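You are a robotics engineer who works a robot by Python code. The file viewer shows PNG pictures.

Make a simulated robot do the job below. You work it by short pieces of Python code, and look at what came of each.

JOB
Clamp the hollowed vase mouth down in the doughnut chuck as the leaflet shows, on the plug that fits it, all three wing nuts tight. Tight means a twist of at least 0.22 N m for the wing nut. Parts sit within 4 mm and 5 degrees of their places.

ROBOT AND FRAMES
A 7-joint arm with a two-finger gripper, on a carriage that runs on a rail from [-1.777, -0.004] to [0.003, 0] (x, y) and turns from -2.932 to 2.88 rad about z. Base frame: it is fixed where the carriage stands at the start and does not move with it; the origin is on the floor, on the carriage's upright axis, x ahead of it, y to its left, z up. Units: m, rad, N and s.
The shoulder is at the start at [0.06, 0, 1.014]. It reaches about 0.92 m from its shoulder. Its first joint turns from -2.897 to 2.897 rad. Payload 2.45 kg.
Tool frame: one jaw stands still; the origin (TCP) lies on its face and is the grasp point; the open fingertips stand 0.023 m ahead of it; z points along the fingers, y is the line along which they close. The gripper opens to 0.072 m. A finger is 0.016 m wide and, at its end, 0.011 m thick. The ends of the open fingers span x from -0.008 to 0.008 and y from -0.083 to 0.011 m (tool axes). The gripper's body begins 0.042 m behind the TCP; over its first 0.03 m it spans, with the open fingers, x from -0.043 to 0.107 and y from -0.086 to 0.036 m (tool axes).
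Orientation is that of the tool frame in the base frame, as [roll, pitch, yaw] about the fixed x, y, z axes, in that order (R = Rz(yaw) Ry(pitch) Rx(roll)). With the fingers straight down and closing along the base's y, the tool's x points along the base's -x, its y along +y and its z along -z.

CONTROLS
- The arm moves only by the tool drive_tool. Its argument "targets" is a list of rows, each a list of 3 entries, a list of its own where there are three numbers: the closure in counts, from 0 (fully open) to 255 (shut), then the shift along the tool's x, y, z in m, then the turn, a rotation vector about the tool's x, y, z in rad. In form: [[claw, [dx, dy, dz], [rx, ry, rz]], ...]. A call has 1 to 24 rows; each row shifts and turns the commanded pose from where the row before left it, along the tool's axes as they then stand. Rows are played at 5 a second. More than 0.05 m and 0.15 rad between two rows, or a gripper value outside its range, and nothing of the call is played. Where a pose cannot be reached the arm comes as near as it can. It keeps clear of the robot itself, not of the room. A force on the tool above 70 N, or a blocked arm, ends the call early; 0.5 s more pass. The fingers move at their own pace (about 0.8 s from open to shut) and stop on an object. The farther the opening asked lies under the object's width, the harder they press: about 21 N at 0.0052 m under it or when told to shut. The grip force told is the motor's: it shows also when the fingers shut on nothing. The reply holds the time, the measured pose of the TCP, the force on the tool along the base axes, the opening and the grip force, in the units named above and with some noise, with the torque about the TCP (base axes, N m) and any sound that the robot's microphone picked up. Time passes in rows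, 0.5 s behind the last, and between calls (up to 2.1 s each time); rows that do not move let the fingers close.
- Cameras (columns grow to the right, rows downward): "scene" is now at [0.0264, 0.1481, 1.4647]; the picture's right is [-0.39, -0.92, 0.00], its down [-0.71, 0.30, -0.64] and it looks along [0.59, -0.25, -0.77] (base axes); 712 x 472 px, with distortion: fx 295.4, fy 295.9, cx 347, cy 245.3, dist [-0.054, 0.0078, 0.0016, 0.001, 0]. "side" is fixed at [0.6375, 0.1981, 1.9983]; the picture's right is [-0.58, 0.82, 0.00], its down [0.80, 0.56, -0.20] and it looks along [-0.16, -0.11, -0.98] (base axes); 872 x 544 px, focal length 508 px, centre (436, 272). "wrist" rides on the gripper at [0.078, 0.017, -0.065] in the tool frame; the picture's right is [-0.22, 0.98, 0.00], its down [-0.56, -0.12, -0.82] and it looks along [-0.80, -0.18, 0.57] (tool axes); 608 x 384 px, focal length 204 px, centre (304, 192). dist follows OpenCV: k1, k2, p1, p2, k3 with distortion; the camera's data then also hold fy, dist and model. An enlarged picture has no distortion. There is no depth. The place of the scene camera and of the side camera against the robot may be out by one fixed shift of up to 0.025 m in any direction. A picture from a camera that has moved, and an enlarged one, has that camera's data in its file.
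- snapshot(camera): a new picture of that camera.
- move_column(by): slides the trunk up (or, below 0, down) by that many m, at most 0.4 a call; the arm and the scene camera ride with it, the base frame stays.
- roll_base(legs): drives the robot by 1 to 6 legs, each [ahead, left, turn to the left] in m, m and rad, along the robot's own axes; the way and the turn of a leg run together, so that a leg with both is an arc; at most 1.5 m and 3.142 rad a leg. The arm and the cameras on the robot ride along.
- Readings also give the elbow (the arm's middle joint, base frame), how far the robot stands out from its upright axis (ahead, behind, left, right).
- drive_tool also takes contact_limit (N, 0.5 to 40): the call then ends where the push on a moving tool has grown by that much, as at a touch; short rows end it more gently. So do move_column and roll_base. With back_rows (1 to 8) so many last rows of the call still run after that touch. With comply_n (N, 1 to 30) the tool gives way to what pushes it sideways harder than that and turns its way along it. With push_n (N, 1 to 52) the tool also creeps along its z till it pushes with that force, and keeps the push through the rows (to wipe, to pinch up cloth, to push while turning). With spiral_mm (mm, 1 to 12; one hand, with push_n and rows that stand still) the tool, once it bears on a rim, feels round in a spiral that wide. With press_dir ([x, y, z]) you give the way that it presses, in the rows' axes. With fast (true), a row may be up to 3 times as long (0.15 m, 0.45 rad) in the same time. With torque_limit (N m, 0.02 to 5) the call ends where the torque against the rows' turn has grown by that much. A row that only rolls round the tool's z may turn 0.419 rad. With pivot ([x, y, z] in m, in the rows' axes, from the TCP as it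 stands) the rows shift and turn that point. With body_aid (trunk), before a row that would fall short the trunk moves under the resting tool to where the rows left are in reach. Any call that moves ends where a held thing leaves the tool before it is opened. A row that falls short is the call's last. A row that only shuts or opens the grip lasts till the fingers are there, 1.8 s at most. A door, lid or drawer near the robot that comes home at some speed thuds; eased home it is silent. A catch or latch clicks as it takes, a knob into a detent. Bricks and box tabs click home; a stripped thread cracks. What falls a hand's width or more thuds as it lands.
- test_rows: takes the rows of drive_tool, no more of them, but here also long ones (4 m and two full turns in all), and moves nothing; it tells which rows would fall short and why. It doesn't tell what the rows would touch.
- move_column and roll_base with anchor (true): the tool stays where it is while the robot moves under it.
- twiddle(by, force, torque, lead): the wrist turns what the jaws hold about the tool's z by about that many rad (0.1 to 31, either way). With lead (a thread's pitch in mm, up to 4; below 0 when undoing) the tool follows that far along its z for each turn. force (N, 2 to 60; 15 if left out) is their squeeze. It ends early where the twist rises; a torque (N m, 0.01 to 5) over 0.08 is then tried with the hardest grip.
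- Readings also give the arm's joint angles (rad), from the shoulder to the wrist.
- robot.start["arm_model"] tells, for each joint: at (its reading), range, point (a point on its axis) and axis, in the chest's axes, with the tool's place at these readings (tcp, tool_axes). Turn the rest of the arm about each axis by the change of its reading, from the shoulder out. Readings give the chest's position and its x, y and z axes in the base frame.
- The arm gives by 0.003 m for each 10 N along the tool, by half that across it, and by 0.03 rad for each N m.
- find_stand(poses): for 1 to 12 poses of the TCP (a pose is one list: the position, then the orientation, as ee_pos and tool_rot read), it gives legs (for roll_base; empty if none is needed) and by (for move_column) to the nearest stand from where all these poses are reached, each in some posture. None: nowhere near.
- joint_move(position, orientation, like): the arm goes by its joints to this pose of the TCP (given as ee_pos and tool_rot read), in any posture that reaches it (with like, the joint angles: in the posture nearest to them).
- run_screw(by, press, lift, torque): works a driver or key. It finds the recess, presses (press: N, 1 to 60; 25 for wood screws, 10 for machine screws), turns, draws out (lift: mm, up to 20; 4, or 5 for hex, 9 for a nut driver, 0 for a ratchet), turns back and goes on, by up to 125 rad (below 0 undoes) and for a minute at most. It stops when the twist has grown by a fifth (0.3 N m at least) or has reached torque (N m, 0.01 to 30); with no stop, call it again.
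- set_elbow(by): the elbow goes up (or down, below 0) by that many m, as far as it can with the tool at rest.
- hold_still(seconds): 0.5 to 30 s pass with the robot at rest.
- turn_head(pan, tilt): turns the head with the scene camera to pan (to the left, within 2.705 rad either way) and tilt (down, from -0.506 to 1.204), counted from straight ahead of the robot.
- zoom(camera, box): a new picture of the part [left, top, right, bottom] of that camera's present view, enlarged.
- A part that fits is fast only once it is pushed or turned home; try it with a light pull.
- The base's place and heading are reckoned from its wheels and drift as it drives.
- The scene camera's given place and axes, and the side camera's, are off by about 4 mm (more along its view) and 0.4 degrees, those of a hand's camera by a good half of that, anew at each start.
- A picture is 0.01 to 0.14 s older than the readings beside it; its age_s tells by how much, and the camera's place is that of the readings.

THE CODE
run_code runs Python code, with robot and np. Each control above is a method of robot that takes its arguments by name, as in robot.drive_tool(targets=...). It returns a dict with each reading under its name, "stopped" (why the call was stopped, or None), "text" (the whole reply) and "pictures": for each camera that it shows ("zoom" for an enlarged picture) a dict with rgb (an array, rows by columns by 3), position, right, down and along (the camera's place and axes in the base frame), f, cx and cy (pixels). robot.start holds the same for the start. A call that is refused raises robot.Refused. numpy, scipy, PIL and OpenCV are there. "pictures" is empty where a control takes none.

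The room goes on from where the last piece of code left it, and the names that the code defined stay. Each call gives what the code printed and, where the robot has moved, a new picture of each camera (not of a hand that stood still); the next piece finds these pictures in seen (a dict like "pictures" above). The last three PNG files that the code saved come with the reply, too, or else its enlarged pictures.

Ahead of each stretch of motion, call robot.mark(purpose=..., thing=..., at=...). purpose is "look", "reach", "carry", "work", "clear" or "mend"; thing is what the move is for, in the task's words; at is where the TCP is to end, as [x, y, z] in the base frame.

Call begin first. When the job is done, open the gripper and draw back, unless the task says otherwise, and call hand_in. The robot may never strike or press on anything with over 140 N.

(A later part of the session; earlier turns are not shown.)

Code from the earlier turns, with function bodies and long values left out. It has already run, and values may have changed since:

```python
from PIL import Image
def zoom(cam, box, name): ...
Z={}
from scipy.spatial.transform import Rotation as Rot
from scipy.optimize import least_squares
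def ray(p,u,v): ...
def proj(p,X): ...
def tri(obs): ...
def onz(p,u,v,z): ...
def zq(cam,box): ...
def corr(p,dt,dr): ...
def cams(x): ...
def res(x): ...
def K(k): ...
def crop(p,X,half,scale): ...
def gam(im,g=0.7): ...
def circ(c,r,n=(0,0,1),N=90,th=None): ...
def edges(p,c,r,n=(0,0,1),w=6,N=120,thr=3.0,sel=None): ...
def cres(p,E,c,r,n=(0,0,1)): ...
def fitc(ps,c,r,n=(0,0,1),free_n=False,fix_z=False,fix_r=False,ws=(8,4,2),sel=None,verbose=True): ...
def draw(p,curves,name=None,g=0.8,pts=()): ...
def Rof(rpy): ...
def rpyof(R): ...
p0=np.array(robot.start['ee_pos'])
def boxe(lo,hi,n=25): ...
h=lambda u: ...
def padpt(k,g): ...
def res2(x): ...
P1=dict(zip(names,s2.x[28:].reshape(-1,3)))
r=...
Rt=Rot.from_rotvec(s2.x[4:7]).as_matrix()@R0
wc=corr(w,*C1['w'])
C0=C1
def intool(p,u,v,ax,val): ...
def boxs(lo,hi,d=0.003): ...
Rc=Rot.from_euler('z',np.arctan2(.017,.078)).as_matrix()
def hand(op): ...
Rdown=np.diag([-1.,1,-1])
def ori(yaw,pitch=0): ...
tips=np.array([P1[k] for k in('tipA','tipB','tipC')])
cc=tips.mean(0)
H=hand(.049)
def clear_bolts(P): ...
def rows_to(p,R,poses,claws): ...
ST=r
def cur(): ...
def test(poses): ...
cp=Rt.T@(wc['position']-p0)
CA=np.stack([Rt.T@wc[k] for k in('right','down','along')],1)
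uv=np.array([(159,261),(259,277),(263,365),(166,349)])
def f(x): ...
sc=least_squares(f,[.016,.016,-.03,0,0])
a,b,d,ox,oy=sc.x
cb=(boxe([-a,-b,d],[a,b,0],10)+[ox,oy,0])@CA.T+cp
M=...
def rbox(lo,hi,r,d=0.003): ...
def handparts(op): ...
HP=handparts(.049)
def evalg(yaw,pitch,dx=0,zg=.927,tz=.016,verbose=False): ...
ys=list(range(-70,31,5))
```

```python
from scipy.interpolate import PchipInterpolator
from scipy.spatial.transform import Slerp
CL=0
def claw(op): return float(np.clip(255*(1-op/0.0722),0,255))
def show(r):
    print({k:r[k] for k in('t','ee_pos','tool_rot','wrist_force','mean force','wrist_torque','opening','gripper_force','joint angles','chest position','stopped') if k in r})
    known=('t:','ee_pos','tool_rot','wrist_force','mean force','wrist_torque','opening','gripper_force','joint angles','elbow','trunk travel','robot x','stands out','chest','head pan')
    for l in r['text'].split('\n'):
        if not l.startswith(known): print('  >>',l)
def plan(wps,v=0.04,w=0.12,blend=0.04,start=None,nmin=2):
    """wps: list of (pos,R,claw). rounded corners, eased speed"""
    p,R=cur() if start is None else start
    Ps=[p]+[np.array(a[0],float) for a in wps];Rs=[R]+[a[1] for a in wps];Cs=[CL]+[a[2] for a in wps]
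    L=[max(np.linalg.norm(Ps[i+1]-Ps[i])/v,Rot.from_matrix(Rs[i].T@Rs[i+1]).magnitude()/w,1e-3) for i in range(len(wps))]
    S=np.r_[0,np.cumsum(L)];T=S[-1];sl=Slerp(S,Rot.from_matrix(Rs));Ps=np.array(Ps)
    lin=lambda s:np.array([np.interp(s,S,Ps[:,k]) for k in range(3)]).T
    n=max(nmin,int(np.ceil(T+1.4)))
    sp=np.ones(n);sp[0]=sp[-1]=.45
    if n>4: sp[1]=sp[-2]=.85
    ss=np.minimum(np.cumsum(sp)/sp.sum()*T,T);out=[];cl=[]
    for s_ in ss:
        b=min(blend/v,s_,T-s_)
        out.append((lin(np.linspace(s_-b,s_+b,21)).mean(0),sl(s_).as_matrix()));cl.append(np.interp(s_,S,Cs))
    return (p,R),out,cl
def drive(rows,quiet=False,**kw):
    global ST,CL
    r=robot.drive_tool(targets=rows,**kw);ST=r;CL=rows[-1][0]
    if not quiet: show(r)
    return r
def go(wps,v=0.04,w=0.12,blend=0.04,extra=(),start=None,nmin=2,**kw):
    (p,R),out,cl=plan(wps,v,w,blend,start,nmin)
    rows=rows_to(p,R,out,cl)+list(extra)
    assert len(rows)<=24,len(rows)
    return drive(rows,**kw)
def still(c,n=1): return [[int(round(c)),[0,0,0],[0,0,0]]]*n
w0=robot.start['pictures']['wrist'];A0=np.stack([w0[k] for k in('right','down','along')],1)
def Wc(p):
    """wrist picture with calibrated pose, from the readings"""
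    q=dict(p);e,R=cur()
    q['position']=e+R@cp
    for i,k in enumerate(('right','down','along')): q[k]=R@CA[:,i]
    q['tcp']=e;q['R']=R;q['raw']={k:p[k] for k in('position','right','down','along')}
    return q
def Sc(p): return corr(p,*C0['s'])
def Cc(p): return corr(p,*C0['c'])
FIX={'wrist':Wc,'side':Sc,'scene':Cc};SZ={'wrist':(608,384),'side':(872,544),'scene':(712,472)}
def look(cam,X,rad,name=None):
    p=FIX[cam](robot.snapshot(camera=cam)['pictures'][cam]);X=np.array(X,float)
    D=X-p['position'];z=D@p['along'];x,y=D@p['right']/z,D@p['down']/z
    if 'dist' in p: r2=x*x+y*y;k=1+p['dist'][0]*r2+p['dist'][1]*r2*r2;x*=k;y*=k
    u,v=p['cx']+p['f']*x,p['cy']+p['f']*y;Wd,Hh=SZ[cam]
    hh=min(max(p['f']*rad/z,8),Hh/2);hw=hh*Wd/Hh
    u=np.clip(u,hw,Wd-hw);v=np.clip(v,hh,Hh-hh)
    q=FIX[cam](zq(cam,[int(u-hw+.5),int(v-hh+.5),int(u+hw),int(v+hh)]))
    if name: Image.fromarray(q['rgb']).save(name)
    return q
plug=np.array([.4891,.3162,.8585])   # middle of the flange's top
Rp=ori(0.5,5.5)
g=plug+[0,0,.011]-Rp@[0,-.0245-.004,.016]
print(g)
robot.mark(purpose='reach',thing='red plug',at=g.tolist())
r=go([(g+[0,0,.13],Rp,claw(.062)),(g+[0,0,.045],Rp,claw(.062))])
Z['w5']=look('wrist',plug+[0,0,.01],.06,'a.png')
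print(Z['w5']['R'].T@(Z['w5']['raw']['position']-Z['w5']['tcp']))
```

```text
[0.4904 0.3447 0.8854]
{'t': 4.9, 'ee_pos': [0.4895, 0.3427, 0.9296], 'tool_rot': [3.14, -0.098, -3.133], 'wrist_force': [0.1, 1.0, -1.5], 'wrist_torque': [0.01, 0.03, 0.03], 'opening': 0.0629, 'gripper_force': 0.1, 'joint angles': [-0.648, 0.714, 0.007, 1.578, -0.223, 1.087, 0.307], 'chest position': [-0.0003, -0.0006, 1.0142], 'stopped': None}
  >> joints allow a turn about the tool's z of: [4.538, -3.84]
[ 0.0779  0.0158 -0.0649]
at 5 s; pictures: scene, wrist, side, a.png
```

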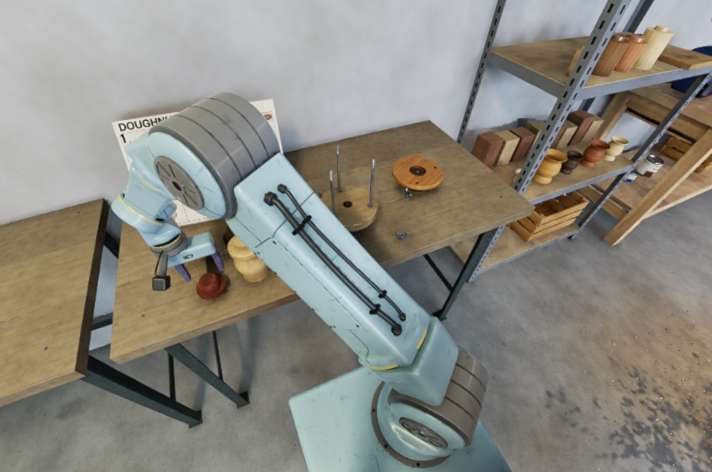

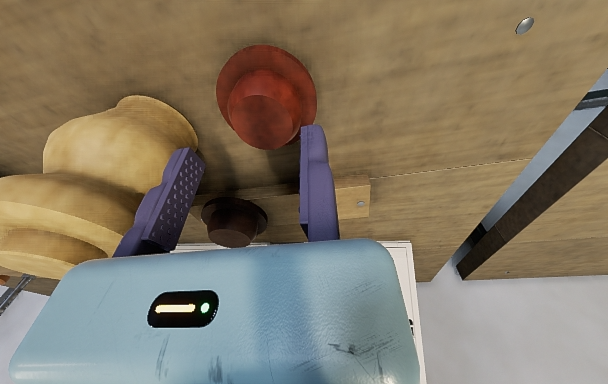

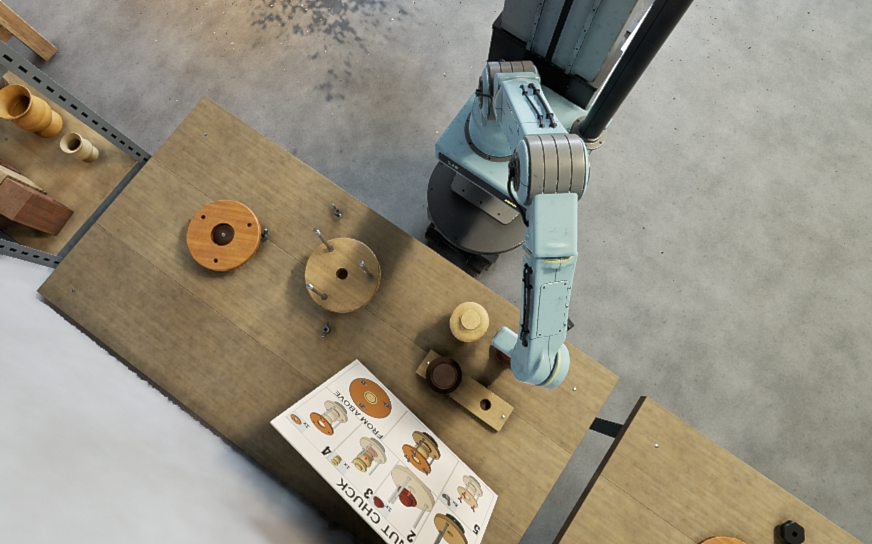

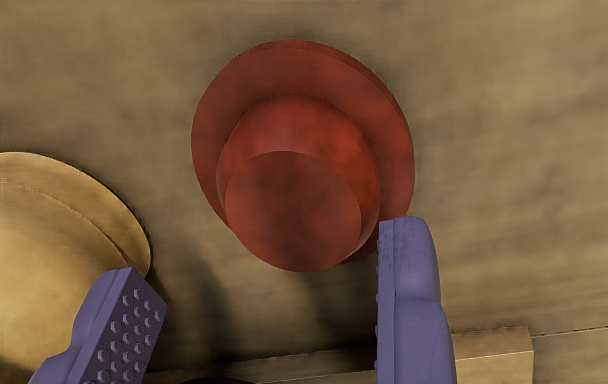

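```python
a=fitc([Z['w5']],plug+[0,0,.0243],.0194,fix_r=True,ws=(8,4,2))
b=fitc([Z['w5']],a[:3]-[0,0,.0243],.0355,fix_r=True,ws=(3,2,2))
draw(Z['w5'],[circ(plug+[0,0,.0243],.0194,N=40),circ(plug,.0355,N=40)],'a.png')
Z['w6']=look('wrist',P1['tscrew'],.03);draw(Z['w6'],[],'b.png',pts=[P1['tscrew']])
Z['c6']=look('scene',plug+[0,0,.04],.08);e,R=cur()
draw(Z['c6'],[m@R.T+e for m in(boxe([-.008,0,.0],[.008,.011,.023],6),boxe([-.008,-.074,.0],[.008,-.063,.023],6),boxe([-.022,-.076,-.074],[.022,.033,-.044]))],'c.png')
```

```text
circle [ 0.4886  0.3153  0.8833  0.0194  0.     -0.    ] n [112] med 0.2
circle [ 0.4887  0.3152  0.8589  0.0355 -0.     -0.    ] n [85] med 0.23
at 5 s; pictures: a.png, b.png, c.png
```

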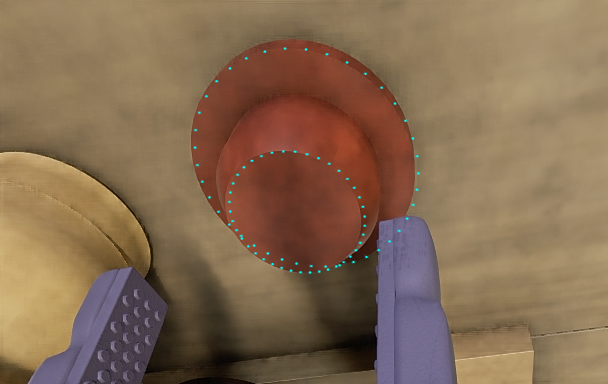

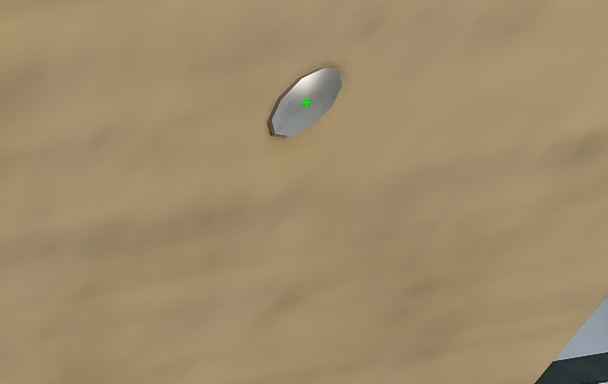

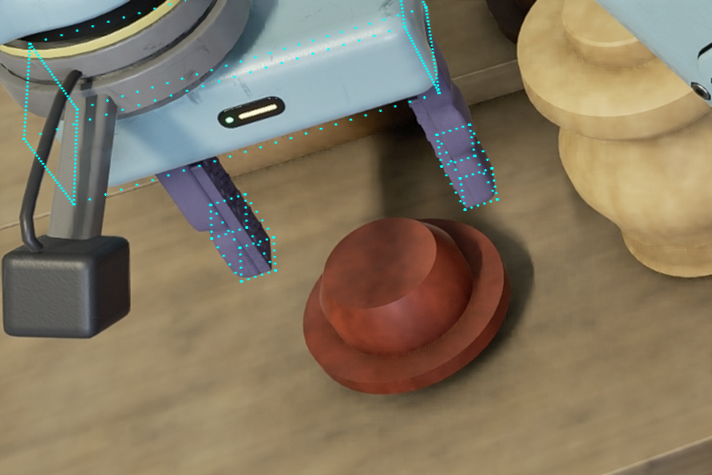

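```python
plug=np.array([.4887,.3152,.8589])
bb=fitc([Z['w5']],plug,.0245,fix_z=True,ws=(3,2,2),sel=lambda a,t:a[1]<150)
g=plug+[0,0,.0105]-Rp@[0,-.0245-.0002,.016]
r=go([(g+Rp@[0,.003,0]+[0,0,.008],Rp,claw(.060)),(g,Rp,claw(.056))],v=.015,blend=.004,extra=still(claw(.051))+still(claw(.047))+still(255,2))
Z['w7']=look('wrist',plug+[0,0,.01],.05,'a.png')
a=fitc([Z['w7']],plug+[0,0,.0243],.0194,fix_r=True,free_n=True,ws=(8,4,2))
b=fitc([Z['w7']],a[:3]-[0,0,.0243],.0355,fix_r=True,free_n=True,ws=(3,2,2))
```

```text
circle [ 0.4889  0.3151  0.8589  0.0246 -0.      0.    ] n [28] med 0.19
{'t': 7.5, 'ee_pos': [0.4896, 0.3411, 0.8866], 'tool_rot': [3.14, -0.092, -3.131], 'wrist_force': [-0.5, -0.3, 0.3], 'mean force': [0.05, -0.3, -0.12], 'wrist_torque': [0.05, 0.04, 0.01], 'opening': 0.0474, 'gripper_force': 19.7, 'joint angles': [-0.648, 0.775, 0.007, 1.607, -0.192, 0.974, 0.335], 'chest position': [-0.0002, -0.0005, 1.0142], 'stopped': None}
  >> joints allow a turn about the tool's z of: [4.538, -3.84]
circle [0.4884 0.3172 0.8836 0.0194 0.0006 0.01  ] n [110] med 0.2
circle [0.4885 0.3171 0.8597 0.0355 0.0029 0.0048] n [57] med 0.23
at 8 s; pictures: scene, wrist, side, a.png
```

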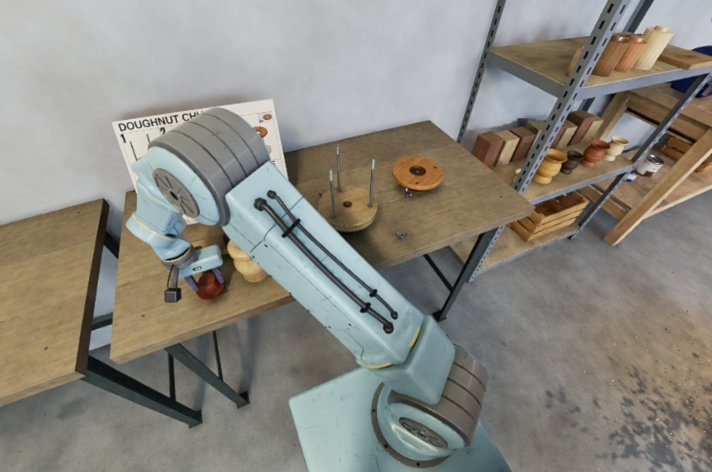

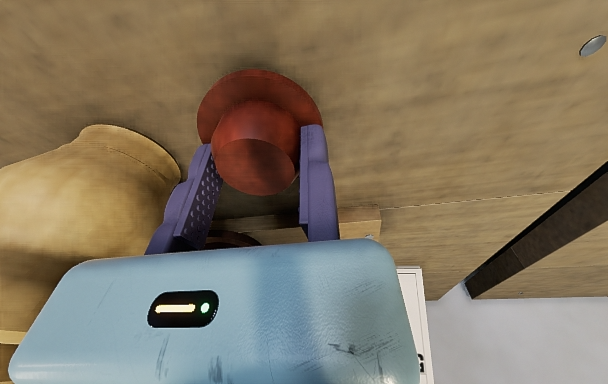

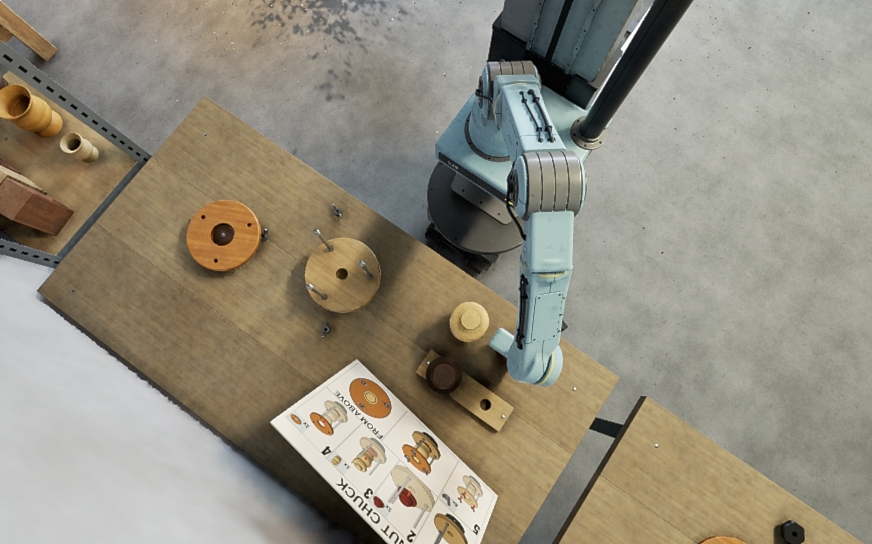

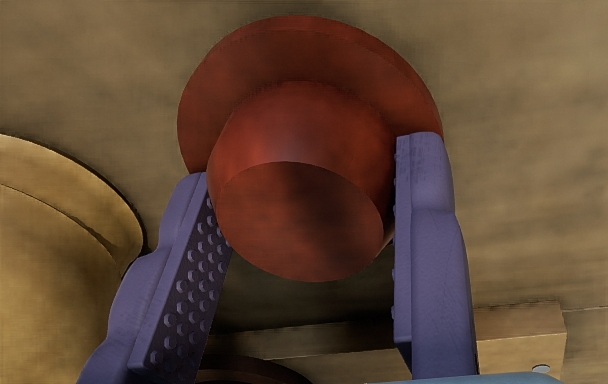

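```python
e,R=cur();plug_t=R.T@(np.array([.4885,.3171,.8595])-e);print(plug_t)
CMD=[g+[.0009,.002,.0008],Rp.copy()]
def drive(rows,quiet=False,**kw):
    global ST,CL
    r=robot.drive_tool(targets=rows,**kw);ST=r;CL=rows[-1][0]
    p,R=CMD;pv=np.array(kw.get('pivot',[0,0,0]),float)
    for c,d,a in rows:
        R2=R@Rot.from_rotvec(a).as_matrix();p=p+R@(pv+d)-R2@pv;R=R2
    CMD[:]=[p,R]
    if not quiet:
        show(r);e,Re=cur();print('  ee-cmd mm',np.round((e-p)*1000,1),'rot',np.round(Rot.from_matrix(Re@R.T).as_rotvec(),3))
    return r
t1=np.r_[cc[:2],1.10]-Rp@plug_t
robot.mark(purpose='carry',thing='red plug',at=(np.r_[cc[:2],.916]-Rp@plug_t).tolist())
r=go([(e+[0,0,.15],Rp,255),([.53,.17,t1[2]+.01],Rp,255),(t1+[0,0,.005],Rp,255)],start=CMD)
Z['w8']=look('wrist',cc,.09,'a.png');draw(Z['w8'],[circ(t,.004,N=12) for t in tips]+[circ(P1['hole'],.013,N=20),circ(P1['hole'],.08,N=50)],'a.png')
print(Z['w8']['R'].T@(Z['w8']['raw']['position']-Z['w8']['tcp']))
```

```text
[-0.0011 -0.024   0.0271]
{'t': 9.4, 'ee_pos': [0.5095, 0.2543, 1.0888], 'tool_rot': [3.138, -0.097, -3.129], 'wrist_force': [0.6, 0.7, -0.2], 'wrist_torque': [-0.03, -0.02, 0.01], 'opening': 0.0001, 'gripper_force': 16.3, 'joint angles': [-0.511, 0.468, -0.021, 1.494, -0.375, 1.501, 0.023], 'chest position': [-0.0001, -0.0002, 1.0142], 'stopped': 'stopped in row 8: the held thing left the tool; the commanded pose is now the measured one'}
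  >> joints allow a turn about the tool's z of: [4.712, -3.316]
  >> stopped in row 8: the held thing left the tool; the commanded pose is now the measured one
  ee-cmd mm [-62.3 308.1 -43.3] rot [0.004 0.001 0.004]
[ 0.079   0.0156 -0.065 ]
at 11 s; pictures: scene, wrist, side, a.png
```

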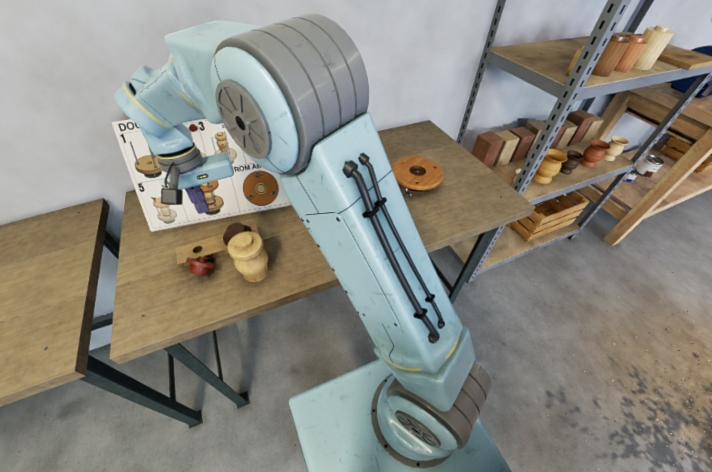

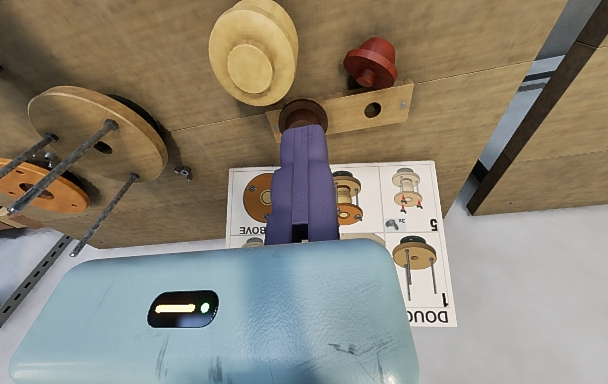

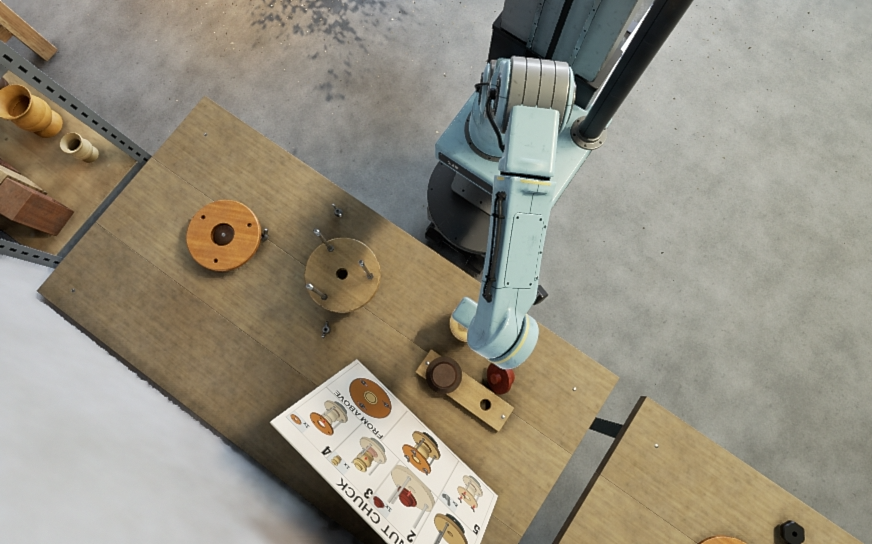

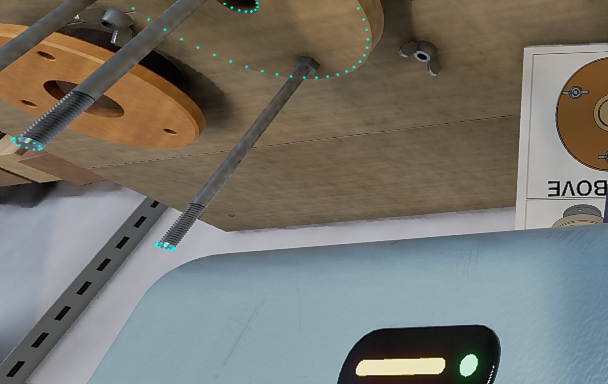

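```python
CMD[:]=cur()
X=onz(Sc(seen['side']),500,378,.86);print(X)
Z['w9']=look('wrist',X,.055);Z['s9']=look('side',X,.06);Z['c9']=look('scene',X,.06)
for k,n in zip(('w9','s9','c9'),'abc'): Image.fromarray(gam(Z[k]['rgb'],.65)).save(n+'.png')
```

```text
[0.5552 0.3313 0.86  ]
at 12 s; pictures: a.png, b.png, c.png
```

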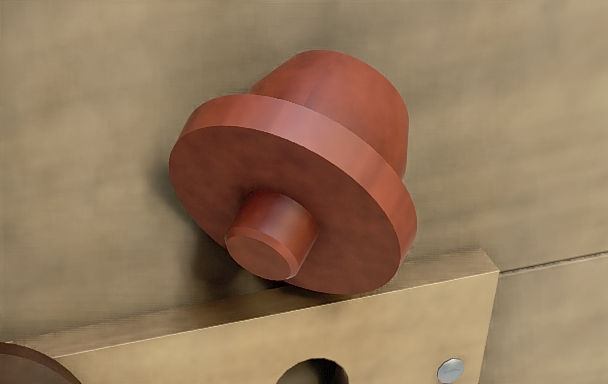

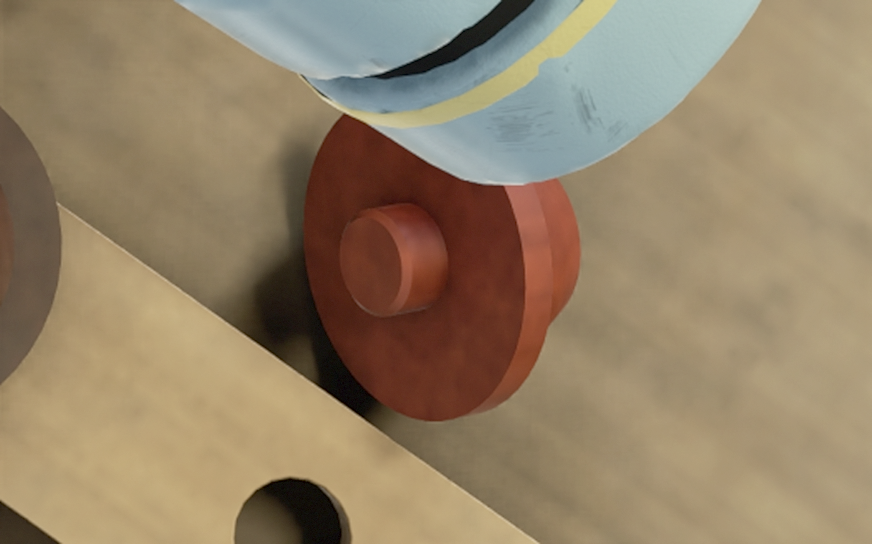

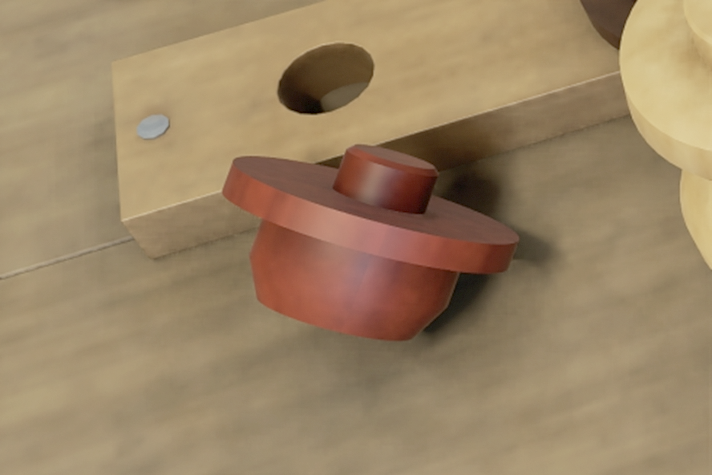

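```python
Xs,e_=tri([(Z['w9'],259,257),(Z['s9'],371,262),(Z['c9'],391,158)]);print(Xs,e_)
Xf,e_=tri([(Z['w9'],285,210),(Z['s9'],415,260),(Z['c9'],377,200)]);print(Xf,e_)
n=(Xs-Xf)/np.linalg.norm(Xs-Xf);print(n)
ps=[Z[k] for k in('w9','s9','c9')]
a=fitc(ps,Xf,.0355,n=n,free_n=True,ws=(14,10,6,4,2))
n=np.r_[a[4:],1];n/=np.linalg.norm(n);u=-n;F=a[:3]+u*.008;print('flange top',F,'u',u,np.degrees(np.arcsin(u[2])),np.degrees(np.arctan2(u[1],u[0])))
sp=fitc(ps,a[:3]+n*.012,.0102,n=n,ws=(4,2));print((sp[:3]-a[:3])@n)
def plugc(F,u): return [circ(F+u*hh,rr,u,N=40) for hh,rr in((0,.0355),(-.008,.0355),(-.008,.012),(-.018,.012),(.014,.0245),(.024,.0195))]
for p,nm in zip(ps,'abc'): draw(p,plugc(F,u),nm+'.png')
vt=fitc([look('wrist',P1['vtop'],.05),look('scene',P1['vtop'],.05)],P1['vtop']-[0,0,.014],.0385,ws=(6,3,2))
```

```text
[0.5627 0.3166 0.8788] [0.0006066886412386794, 7.095241991213524e-05, 0.0006754193535244121]
[0.556  0.3244 0.8711] [0.0010767279812041416, 0.0006863292331688396, 0.0007535691095447679]
[ 0.5244 -0.6095  0.5946]
circle [ 0.5562  0.3236  0.8719  0.0355  1.0009 -1.0484] n [39, 96, 106] med 0.24
flange top [0.5517 0.3284 0.8673] u [-0.5684  0.5954 -0.5679] -34.60281171112745 133.67136808166248
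circle [ 0.5632  0.3165  0.8786  0.0101  1.0009 -1.0484] n [52, 90, 113] med 0.27
0.011998640587276949
circle [ 0.4993  0.2069  0.9504  0.0385  0.     -0.    ] n [48, 117] med 0.23
at 12 s; pictures: a.png, b.png, c.png
```

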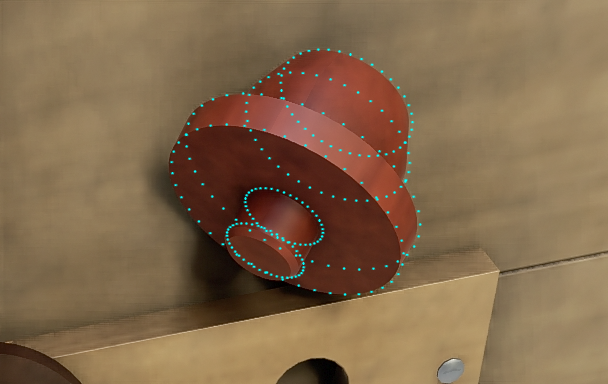

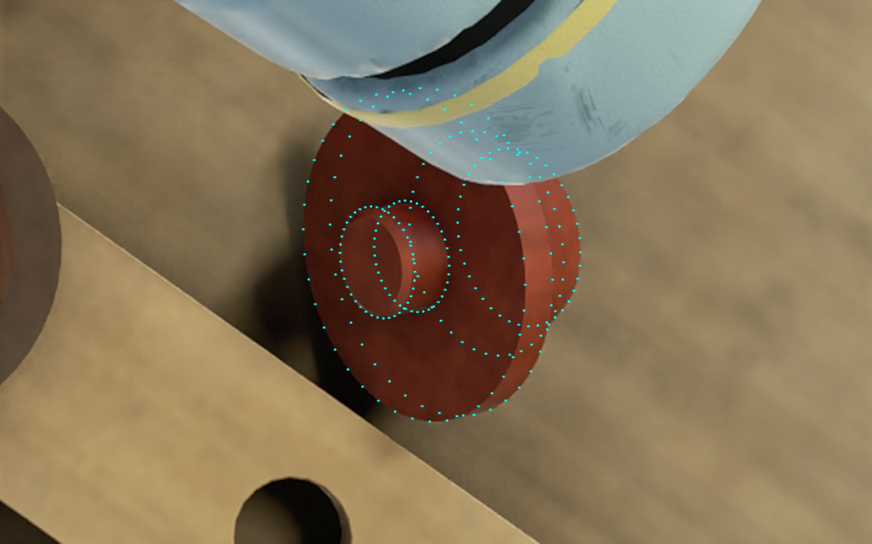

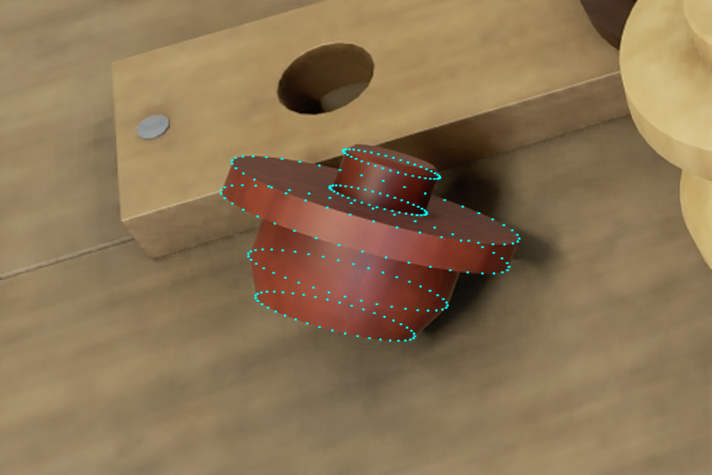

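```python
AM=robot.start['arm_model'];qa=np.array(AM['at']);QR=np.array(AM['range']);AP=np.array(AM['point']);AX=np.array(AM['axis']);AX/=np.linalg.norm(AX,axis=1)[:,None]
def fk(q,pts=False):
    R=np.eye(3);t=np.zeros(3);P=[]
    for i in range(7):
        P.append(R@AP[i]+t)
        Ri=Rot.from_rotvec(AX[i]*(q[i]-qa[i])).as_matrix();t=R@(AP[i]-Ri@AP[i])+t;R=R@Ri
    c=np.array(ST['chest position'])
    p=R@AM['tcp']+t+c;Rr=R@np.array(AM['tool_axes']).T
    return (p,Rr,np.array(P)+c) if pts else (p,Rr)
def ik(p,R,q0,wq=.003):
    def f(q):
        a,b=fk(q);return np.r_[a-p,.3*Rot.from_matrix(b@R.T).as_rotvec(),wq*(q-q0),.002*q[2]]
    s=least_squares(f,np.clip(q0,QR[:,0]+1e-3,QR[:,1]-1e-3),bounds=(QR[:,0],QR[:,1]));return s.x,np.linalg.norm(s.fun[:6])
print(fk(np.array(ST['joint angles']))[0],ST['ee_pos'])
def sim(wps,start=None,q=None,every=3):
    (p,R),out,cl=plan(wps,start=start);q=np.array(ST['joint angles']) if q is None else q
    for i,(a,b) in enumerate(out):
        q,er=ik(a,b,q)
        if i%every==0 or i==len(out)-1: print(i,np.round(a,3),np.round(q,2),round(er,4),'wrist',np.round(fk(q,True)[2][5],3))
    return q,out
TH=69
Rk=ori(133.7,90-(TH-34.6));Rq=ori(0,-TH)
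gk=F+u*.012-Rk@[0,-.0245,.014]
print(gk,Rk.T@u,Rq.T@[0,0,1])
gq=np.r_[cc[:2],.916+.012]-Rq@[0,-.024,.014]
q,_=sim([(gk-Rk[:,2]*.06+[0,0,.06],Rk,0),(gk,Rk,0)])
q,_=sim([(gk+[0,0,.17],Rk,0),(gq+[0,0,.19],Rq,0),(gq,Rq,0)],start=(gk,Rk),q=q)
print(np.degrees(Rot.from_matrix(Rk.T@Rq).as_rotvec()))
print(test([(gk-Rk[:,2]*.06+[0,0,.06],Rk),(gk,Rk),(gk+[0,0,.17],Rk),(gq+[0,0,.19],Rq),(gq,Rq)]))
```

```text
[0.5097 0.2538 1.0902] [0.5095, 0.2543, 1.0888]
[0.5192 0.327  0.8684] [-0.9336 -0.0004 -0.3583] [-0.9336  0.     -0.3584]
0 [0.509 0.257 1.086] [-0.52  0.48 -0.01  1.48 -0.41  1.52 -0.01] 0.0 wrist [0.528 0.261 1.267]
3 [0.506 0.271 1.069] [-0.57  0.56  0.01  1.42 -0.6   1.66 -0.23] 0.0 wrist [0.529 0.307 1.245]
6 [0.502 0.287 1.051] [-0.65  0.63  0.01  1.37 -0.79  1.76 -0.47] 0.0 wrist [0.52  0.354 1.218]
9 [0.499 0.303 1.032] [-0.73  0.69  0.01  1.36 -0.96  1.81 -0.69] 0.0 wrist [0.501 0.397 1.188]
12 [0.495 0.318 1.014] [-0.8   0.74  0.    1.38 -1.1   1.8  -0.88] 0.0 wrist [0.475 0.431 1.155]
15 [0.491 0.334 0.996] [-0.87  0.77  0.    1.43 -1.23  1.74 -1.04] 0.0 wrist [0.443 0.456 1.122]
18 [0.488 0.35  0.978] [-0.93  0.79  0.01  1.5  -1.35  1.64 -1.16] 0.0 wrist [0.409 0.469 1.09 ]
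21 [0.492 0.355 0.944] [-0.95  0.82  0.01  1.59 -1.46  1.49 -1.19] 0.0 wrist [0.388 0.463 1.047]
24 [0.519 0.327 0.868] [-0.88  0.95  0.01  1.61 -1.51  1.35 -1.03] 0.0 wrist [0.416 0.435 0.971]
0 [0.519 0.327 0.886] [-0.88  0.91  0.    1.62 -1.5   1.37 -1.06] 0.0 wrist [0.416 0.435 0.989]
3 [0.519 0.327 0.998] [-0.89  0.73 -0.01  1.59 -1.46  1.49 -1.31] 0.0 wrist [0.416 0.435 1.101]
6 [0.522 0.295 1.046] [-0.82  0.58  0.01  1.66 -1.4   1.4  -1.16] 0.0 wrist [0.42  0.392 1.16 ]
9 [0.527 0.246 1.056] [-0.71  0.46  0.02  1.81 -1.32  1.16 -0.79] 0.0 wrist [0.424 0.324 1.184]
12 [0.532 0.197 1.067] [-0.61  0.34 -0.    1.94 -1.28  0.89 -0.43] 0.0 wrist [0.422 0.253 1.201]
15 [0.537 0.149 1.078] [-0.51  0.24 -0.04  2.06 -1.3   0.61 -0.03] 0.0 wrist [0.418 0.183 1.21 ]
18 [0.542 0.1   1.089] [-0.39  0.17 -0.08  2.16 -1.52  0.35  0.53] 0.0001 wrist [0.41  0.116 1.213]
21 [0.547 0.051 1.1  ] [-0.05  0.13  0.11  2.23 -2.34  0.24  1.61] 0.0002 wrist [0.402 0.054 1.209]
24 [0.552 0.003 1.11 ] [ 0.8   0.18  0.89  2.28 -2.86  0.39  2.22] 0.0003 wrist [ 0.394 -0.     1.2  ]
27 [ 0.557 -0.045  1.118] [ 1.25  0.42  1.36  2.31 -2.86  0.63  2.19] 0.0001 wrist [ 0.388 -0.046  1.186]
30 [ 0.557 -0.054  1.024] [ 1.19  1.18  1.62  2.39 -2.86  1.29  1.3 ] 0.0137 wrist [ 0.391 -0.058  1.102]
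33 [ 0.557 -0.054  0.933] [ 1.2   1.42  1.58  2.36 -2.86  1.27  1.09] 0.0566 wrist [ 0.406 -0.081  1.046]
[ 17.3426 -56.2721 147.6303]
every row is in reach
at 12 s; pictures: scene, wrist, side
```

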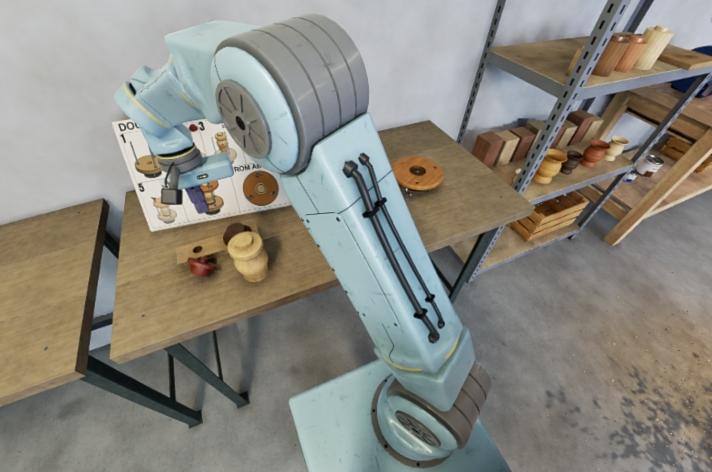

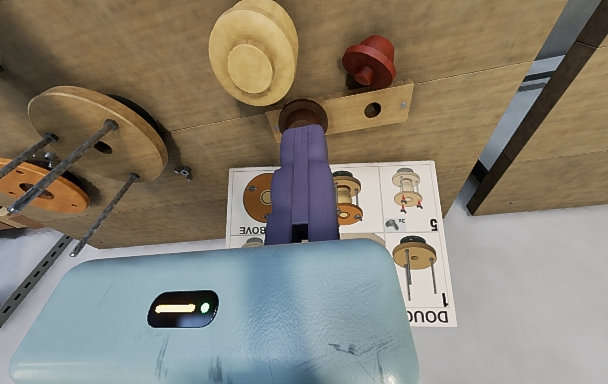

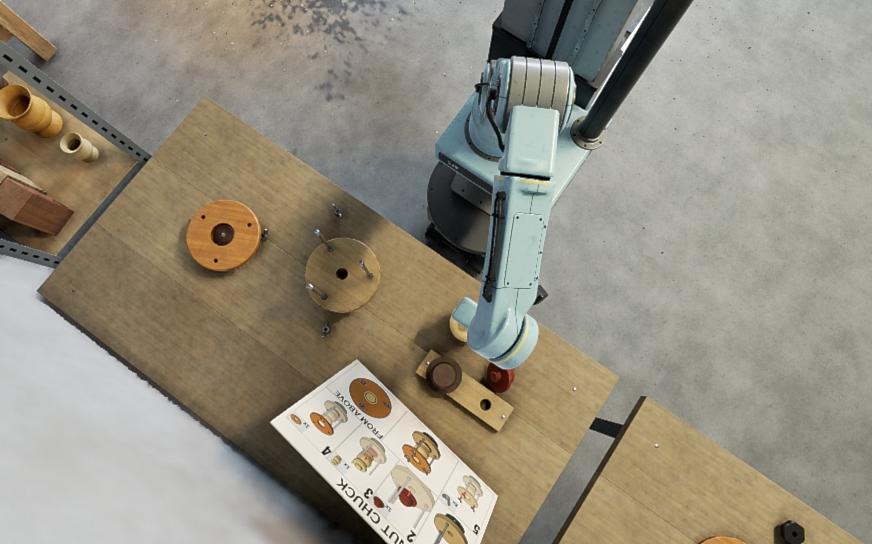

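```python
def drive(rows,quiet=False,**kw):
    global ST,CL
    r=robot.drive_tool(targets=rows,**kw);ST=r;CL=rows[-1][0]
    p,R=CMD;pv=np.array(kw.get('pivot',[0,0,0]),float)
    for c,d,a in rows:
        R2=R@Rot.from_rotvec(a).as_matrix();p=p+R@(pv+d)-R2@pv;R=R2
    CMD[:]=[p,R]
    if not quiet:
        show(r);e,Re=cur();print('  ee-cmd mm',np.round((e-p)*1000,1),'rot',np.round(Rot.from_matrix(Re@R.T).as_rotvec(),3))
    if r['stopped'] or 'measured one' in r['text']: CMD[:]=cur()
    return r
robot.mark(purpose='mend',thing='red plug',at=gk.tolist())
pre=gk-Rk[:,2]*.04+Rk[:,1]*.004
r=go([(gk-Rk[:,2]*.07+[0,0,.05],Rk,claw(.062)),(pre,Rk,claw(.062))],w=.135,start=CMD)
Z['w10']=look('wrist',F,.06)
a=fitc([Z['w10']],F,.0355,n=-u,free_n=True,fix_r=True,ws=(4,3,2))
draw(Z['w10'],plugc(F,u),'a.png',g=.65)
Z['s10']=look('side',F,.07);draw(Z['s10'],plugc(F,u),'b.png',g=.65)
```

```text
{'t': 16.4, 'ee_pos': [0.492, 0.349, 0.8925], 'tool_rot': [-3.141, -0.968, -0.811], 'wrist_force': [0.3, 0.0, 0.0], 'wrist_torque': [-0.03, -0.03, -0.02], 'opening': 0.0627, 'gripper_force': 0.1, 'joint angles': [-0.918, 0.901, 0.044, 1.614, -1.499, 1.44, -1.068], 'chest position': [-0.0002, -0.0005, 1.0142], 'stopped': None}
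  >> joints allow a turn about the tool's z of: [4.014, -1.92]
  ee-cmd mm [-1.5  0.9  1.5] rot [ 0.002  0.001 -0.002]
circle [ 0.5515  0.3274  0.8687  0.0355  0.9802 -1.0371] n [55] med 0.17
at 16 s; pictures: scene, wrist, side, a.png, b.png
```

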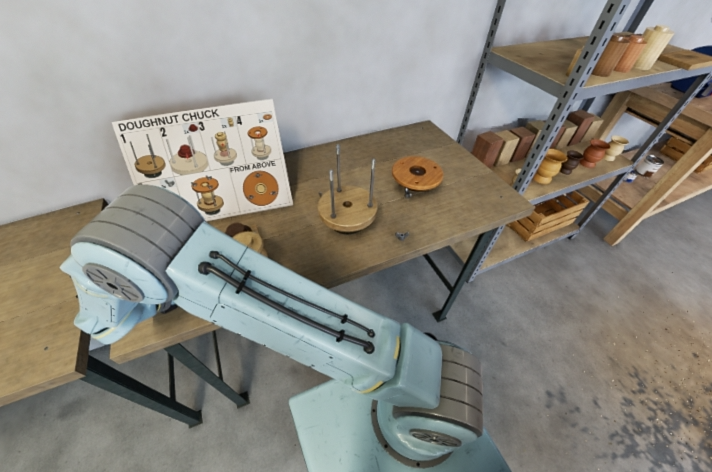

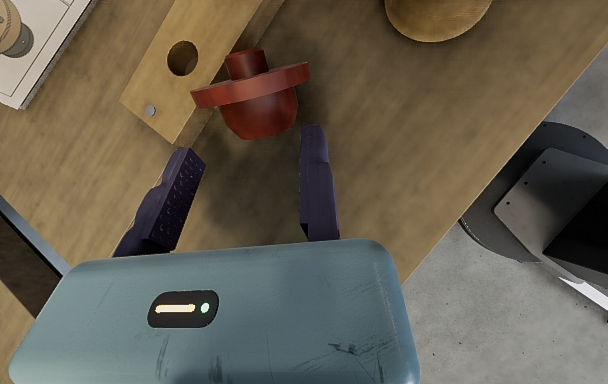

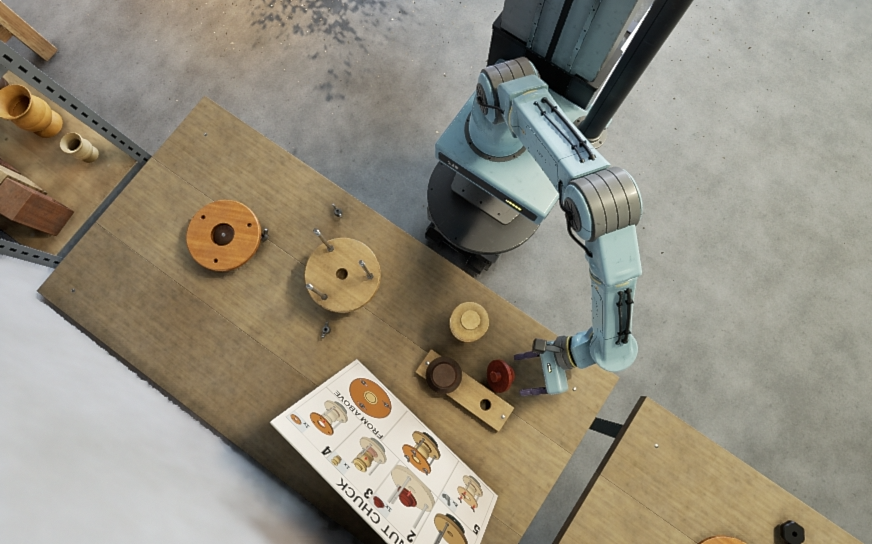

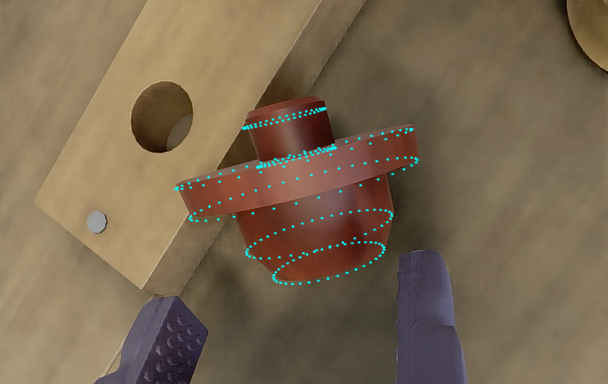

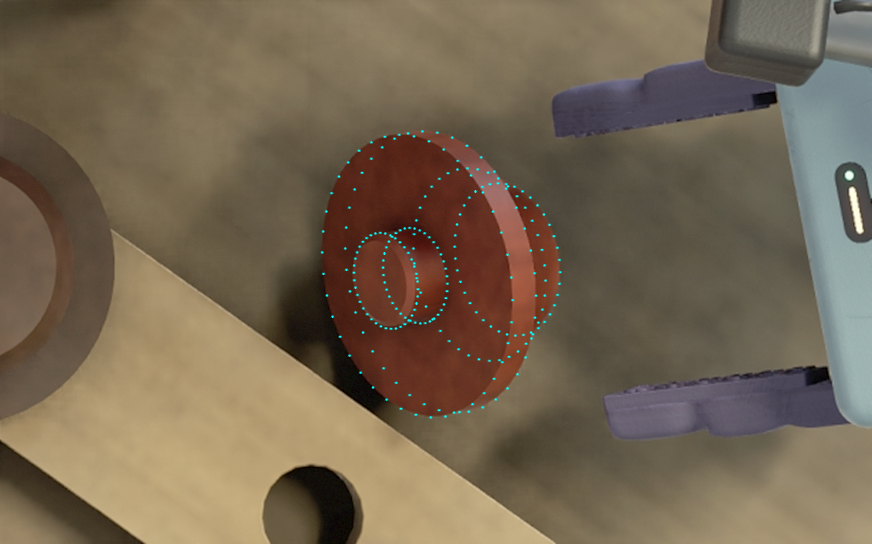

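```python
F=np.array([.5515,.3277,.8684])
gk=F+u*.012-Rk@[0,-.0247,.014]
r=go([(gk-Rk[:,2]*.012+Rk[:,1]*.003,Rk,claw(.061)),(gk,Rk,claw(.056))],v=.013,blend=.004,extra=still(claw(.051))+still(claw(.047))+still(255,2))
def fitplug(p,F,u,name=None):
    x=np.r_[F,0,0];a_=np.cross(u,[.3,.5,.1]);a_/=np.linalg.norm(a_);b_=np.cross(u,a_)
    cs=((0,.0355),(-.008,.0355),(.0243,.0194))
    def un(x): v=u+a_*x[3]+b_*x[4];return v/np.linalg.norm(v)
    from scipy.spatial import cKDTree
    for w_ in(9,6,4,2,2):
        Es=[edges(p,x[:3]+un(x)*hh,rr,un(x),w_) for hh,rr in cs]
        def f(y):
            out=[]
            for E,(hh,rr) in zip(Es,cs):
                uv=proj(p,circ(y[:3]+un(y)*hh,rr,un(y),720));j=cKDTree(uv).query(E)[1]
                t=uv[(j+1)%720]-uv[j-1];t/=np.linalg.norm(t,axis=1)[:,None];D=E-uv[j];out.append(D[:,0]*t[:,1]-D[:,1]*t[:,0])
            return np.concatenate(out)
        s=least_squares(f,x,loss='cauchy',f_scale=.7,x_scale=[.001]*3+[.02]*2);x=s.x
    if name: draw(p,plugc(x[:3],un(x)),name,g=.65)
    print('plug',x[:3],un(x),'in tool',p['R'].T@(x[:3]-p['tcp']),p['R'].T@un(x),'med',np.median(abs(s.fun)).round(2))
    return x[:3],un(x)
Z['w11']=look('wrist',F,.05);F1,u1=fitplug(Z['w11'],F,u,'a.png')
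look('side',F,.07,'b.png');
```

```text
{'t': 19.0, 'ee_pos': [0.5195, 0.3248, 0.8696], 'tool_rot': [3.141, -0.969, -0.807], 'wrist_force': [-0.2, 1.3, -0.4], 'mean force': [-0.02, 0.09, 0.09], 'wrist_torque': [0.0, -0.02, -0.03], 'opening': 0.0473, 'gripper_force': 20.6, 'joint angles': [-0.852, 0.942, 0.047, 1.614, -1.541, 1.379, -1.025], 'chest position': [-0.0002, -0.0005, 1.0142], 'stopped': None}
  >> joints allow a turn about the tool's z of: [4.014, -1.92]
  ee-cmd mm [-0.9 -0.4  1.5] rot [ 0.003  0.003 -0.002]
plug [0.5513 0.3265 0.869 ] [-0.5665  0.5939 -0.5713] in tool [ 0.0112 -0.0241  0.0175] [-0.9356 -0.0014 -0.3531] med 0.25
at 19 s; pictures: scene, wrist, side, a.png, b.png
```

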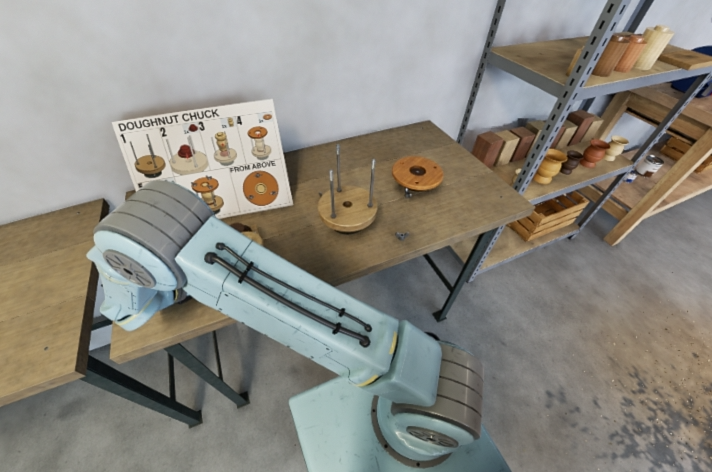

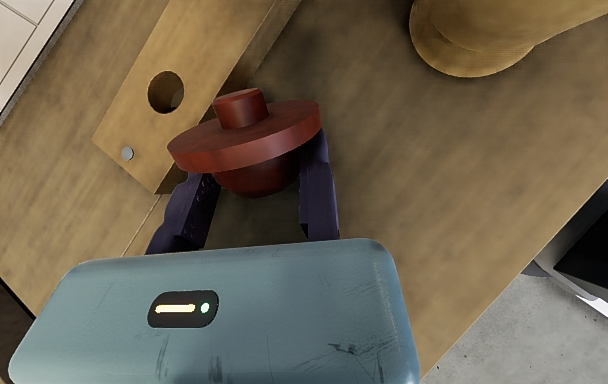

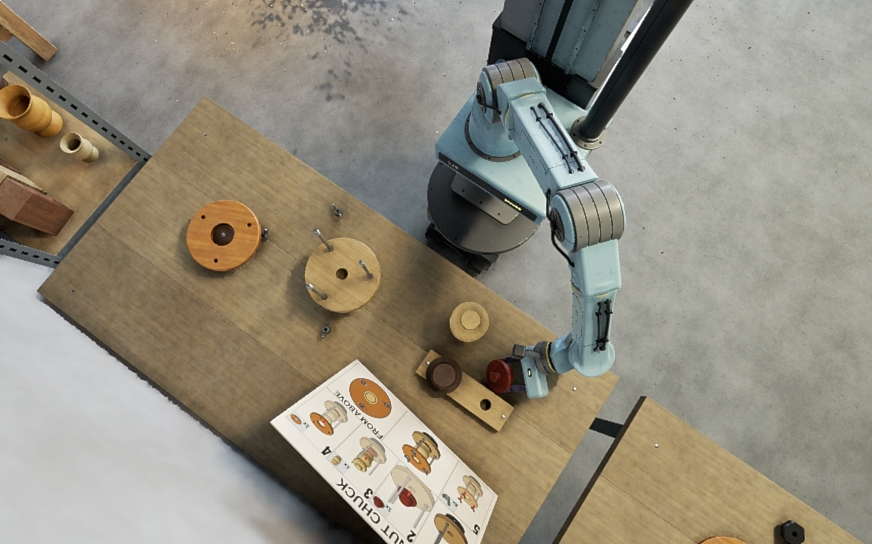

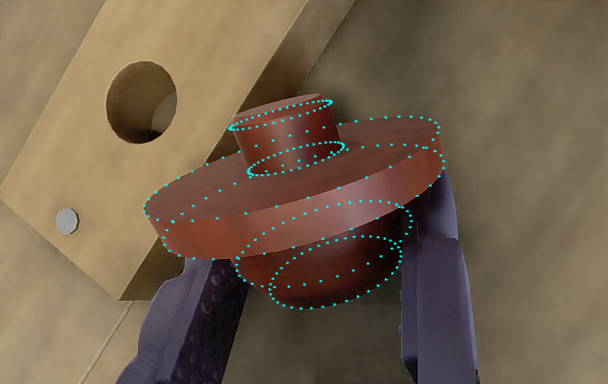

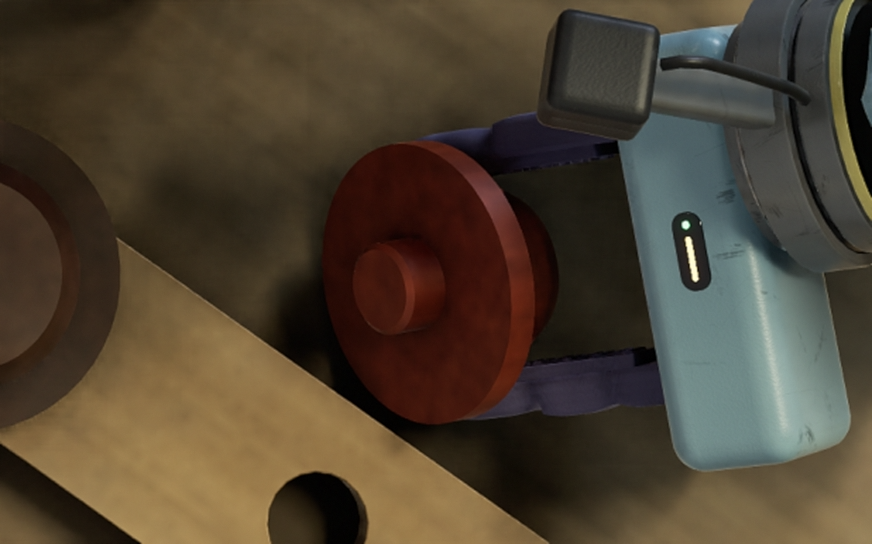

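```python
r=go([(CMD[0]+[0,0,.04],CMD[1],255)],v=.012,start=CMD)
Z['w12']=look('wrist',F+[0,0,.04],.05);F2,u2=fitplug(Z['w12'],F1+[0,0,.04],u1,'a.png')
```

```text
{'t': 20.3, 'ee_pos': [0.5203, 0.325, 0.9094], 'tool_rot': [3.139, -0.967, -0.807], 'wrist_force': [-0.9, 0.0, -1.5], 'wrist_torque': [0.0, 0.0, -0.01], 'opening': 0.0473, 'gripper_force': 19.8, 'joint angles': [-0.855, 0.867, 0.038, 1.623, -1.518, 1.407, -1.103], 'chest position': [-0.0003, -0.0006, 1.0142], 'stopped': None}
  >> joints allow a turn about the tool's z of: [4.014, -1.745]
  ee-cmd mm [-0.1 -0.2  1.3] rot [ 0.003  0.005 -0.003]
plug [0.5521 0.3266 0.9087] [-0.5663  0.5951 -0.5702] in tool [ 0.0112 -0.0241  0.0175] [-0.9358 -0.0017 -0.3526] med 0.25
at 20 s; pictures: scene, wrist, side, a.png
```

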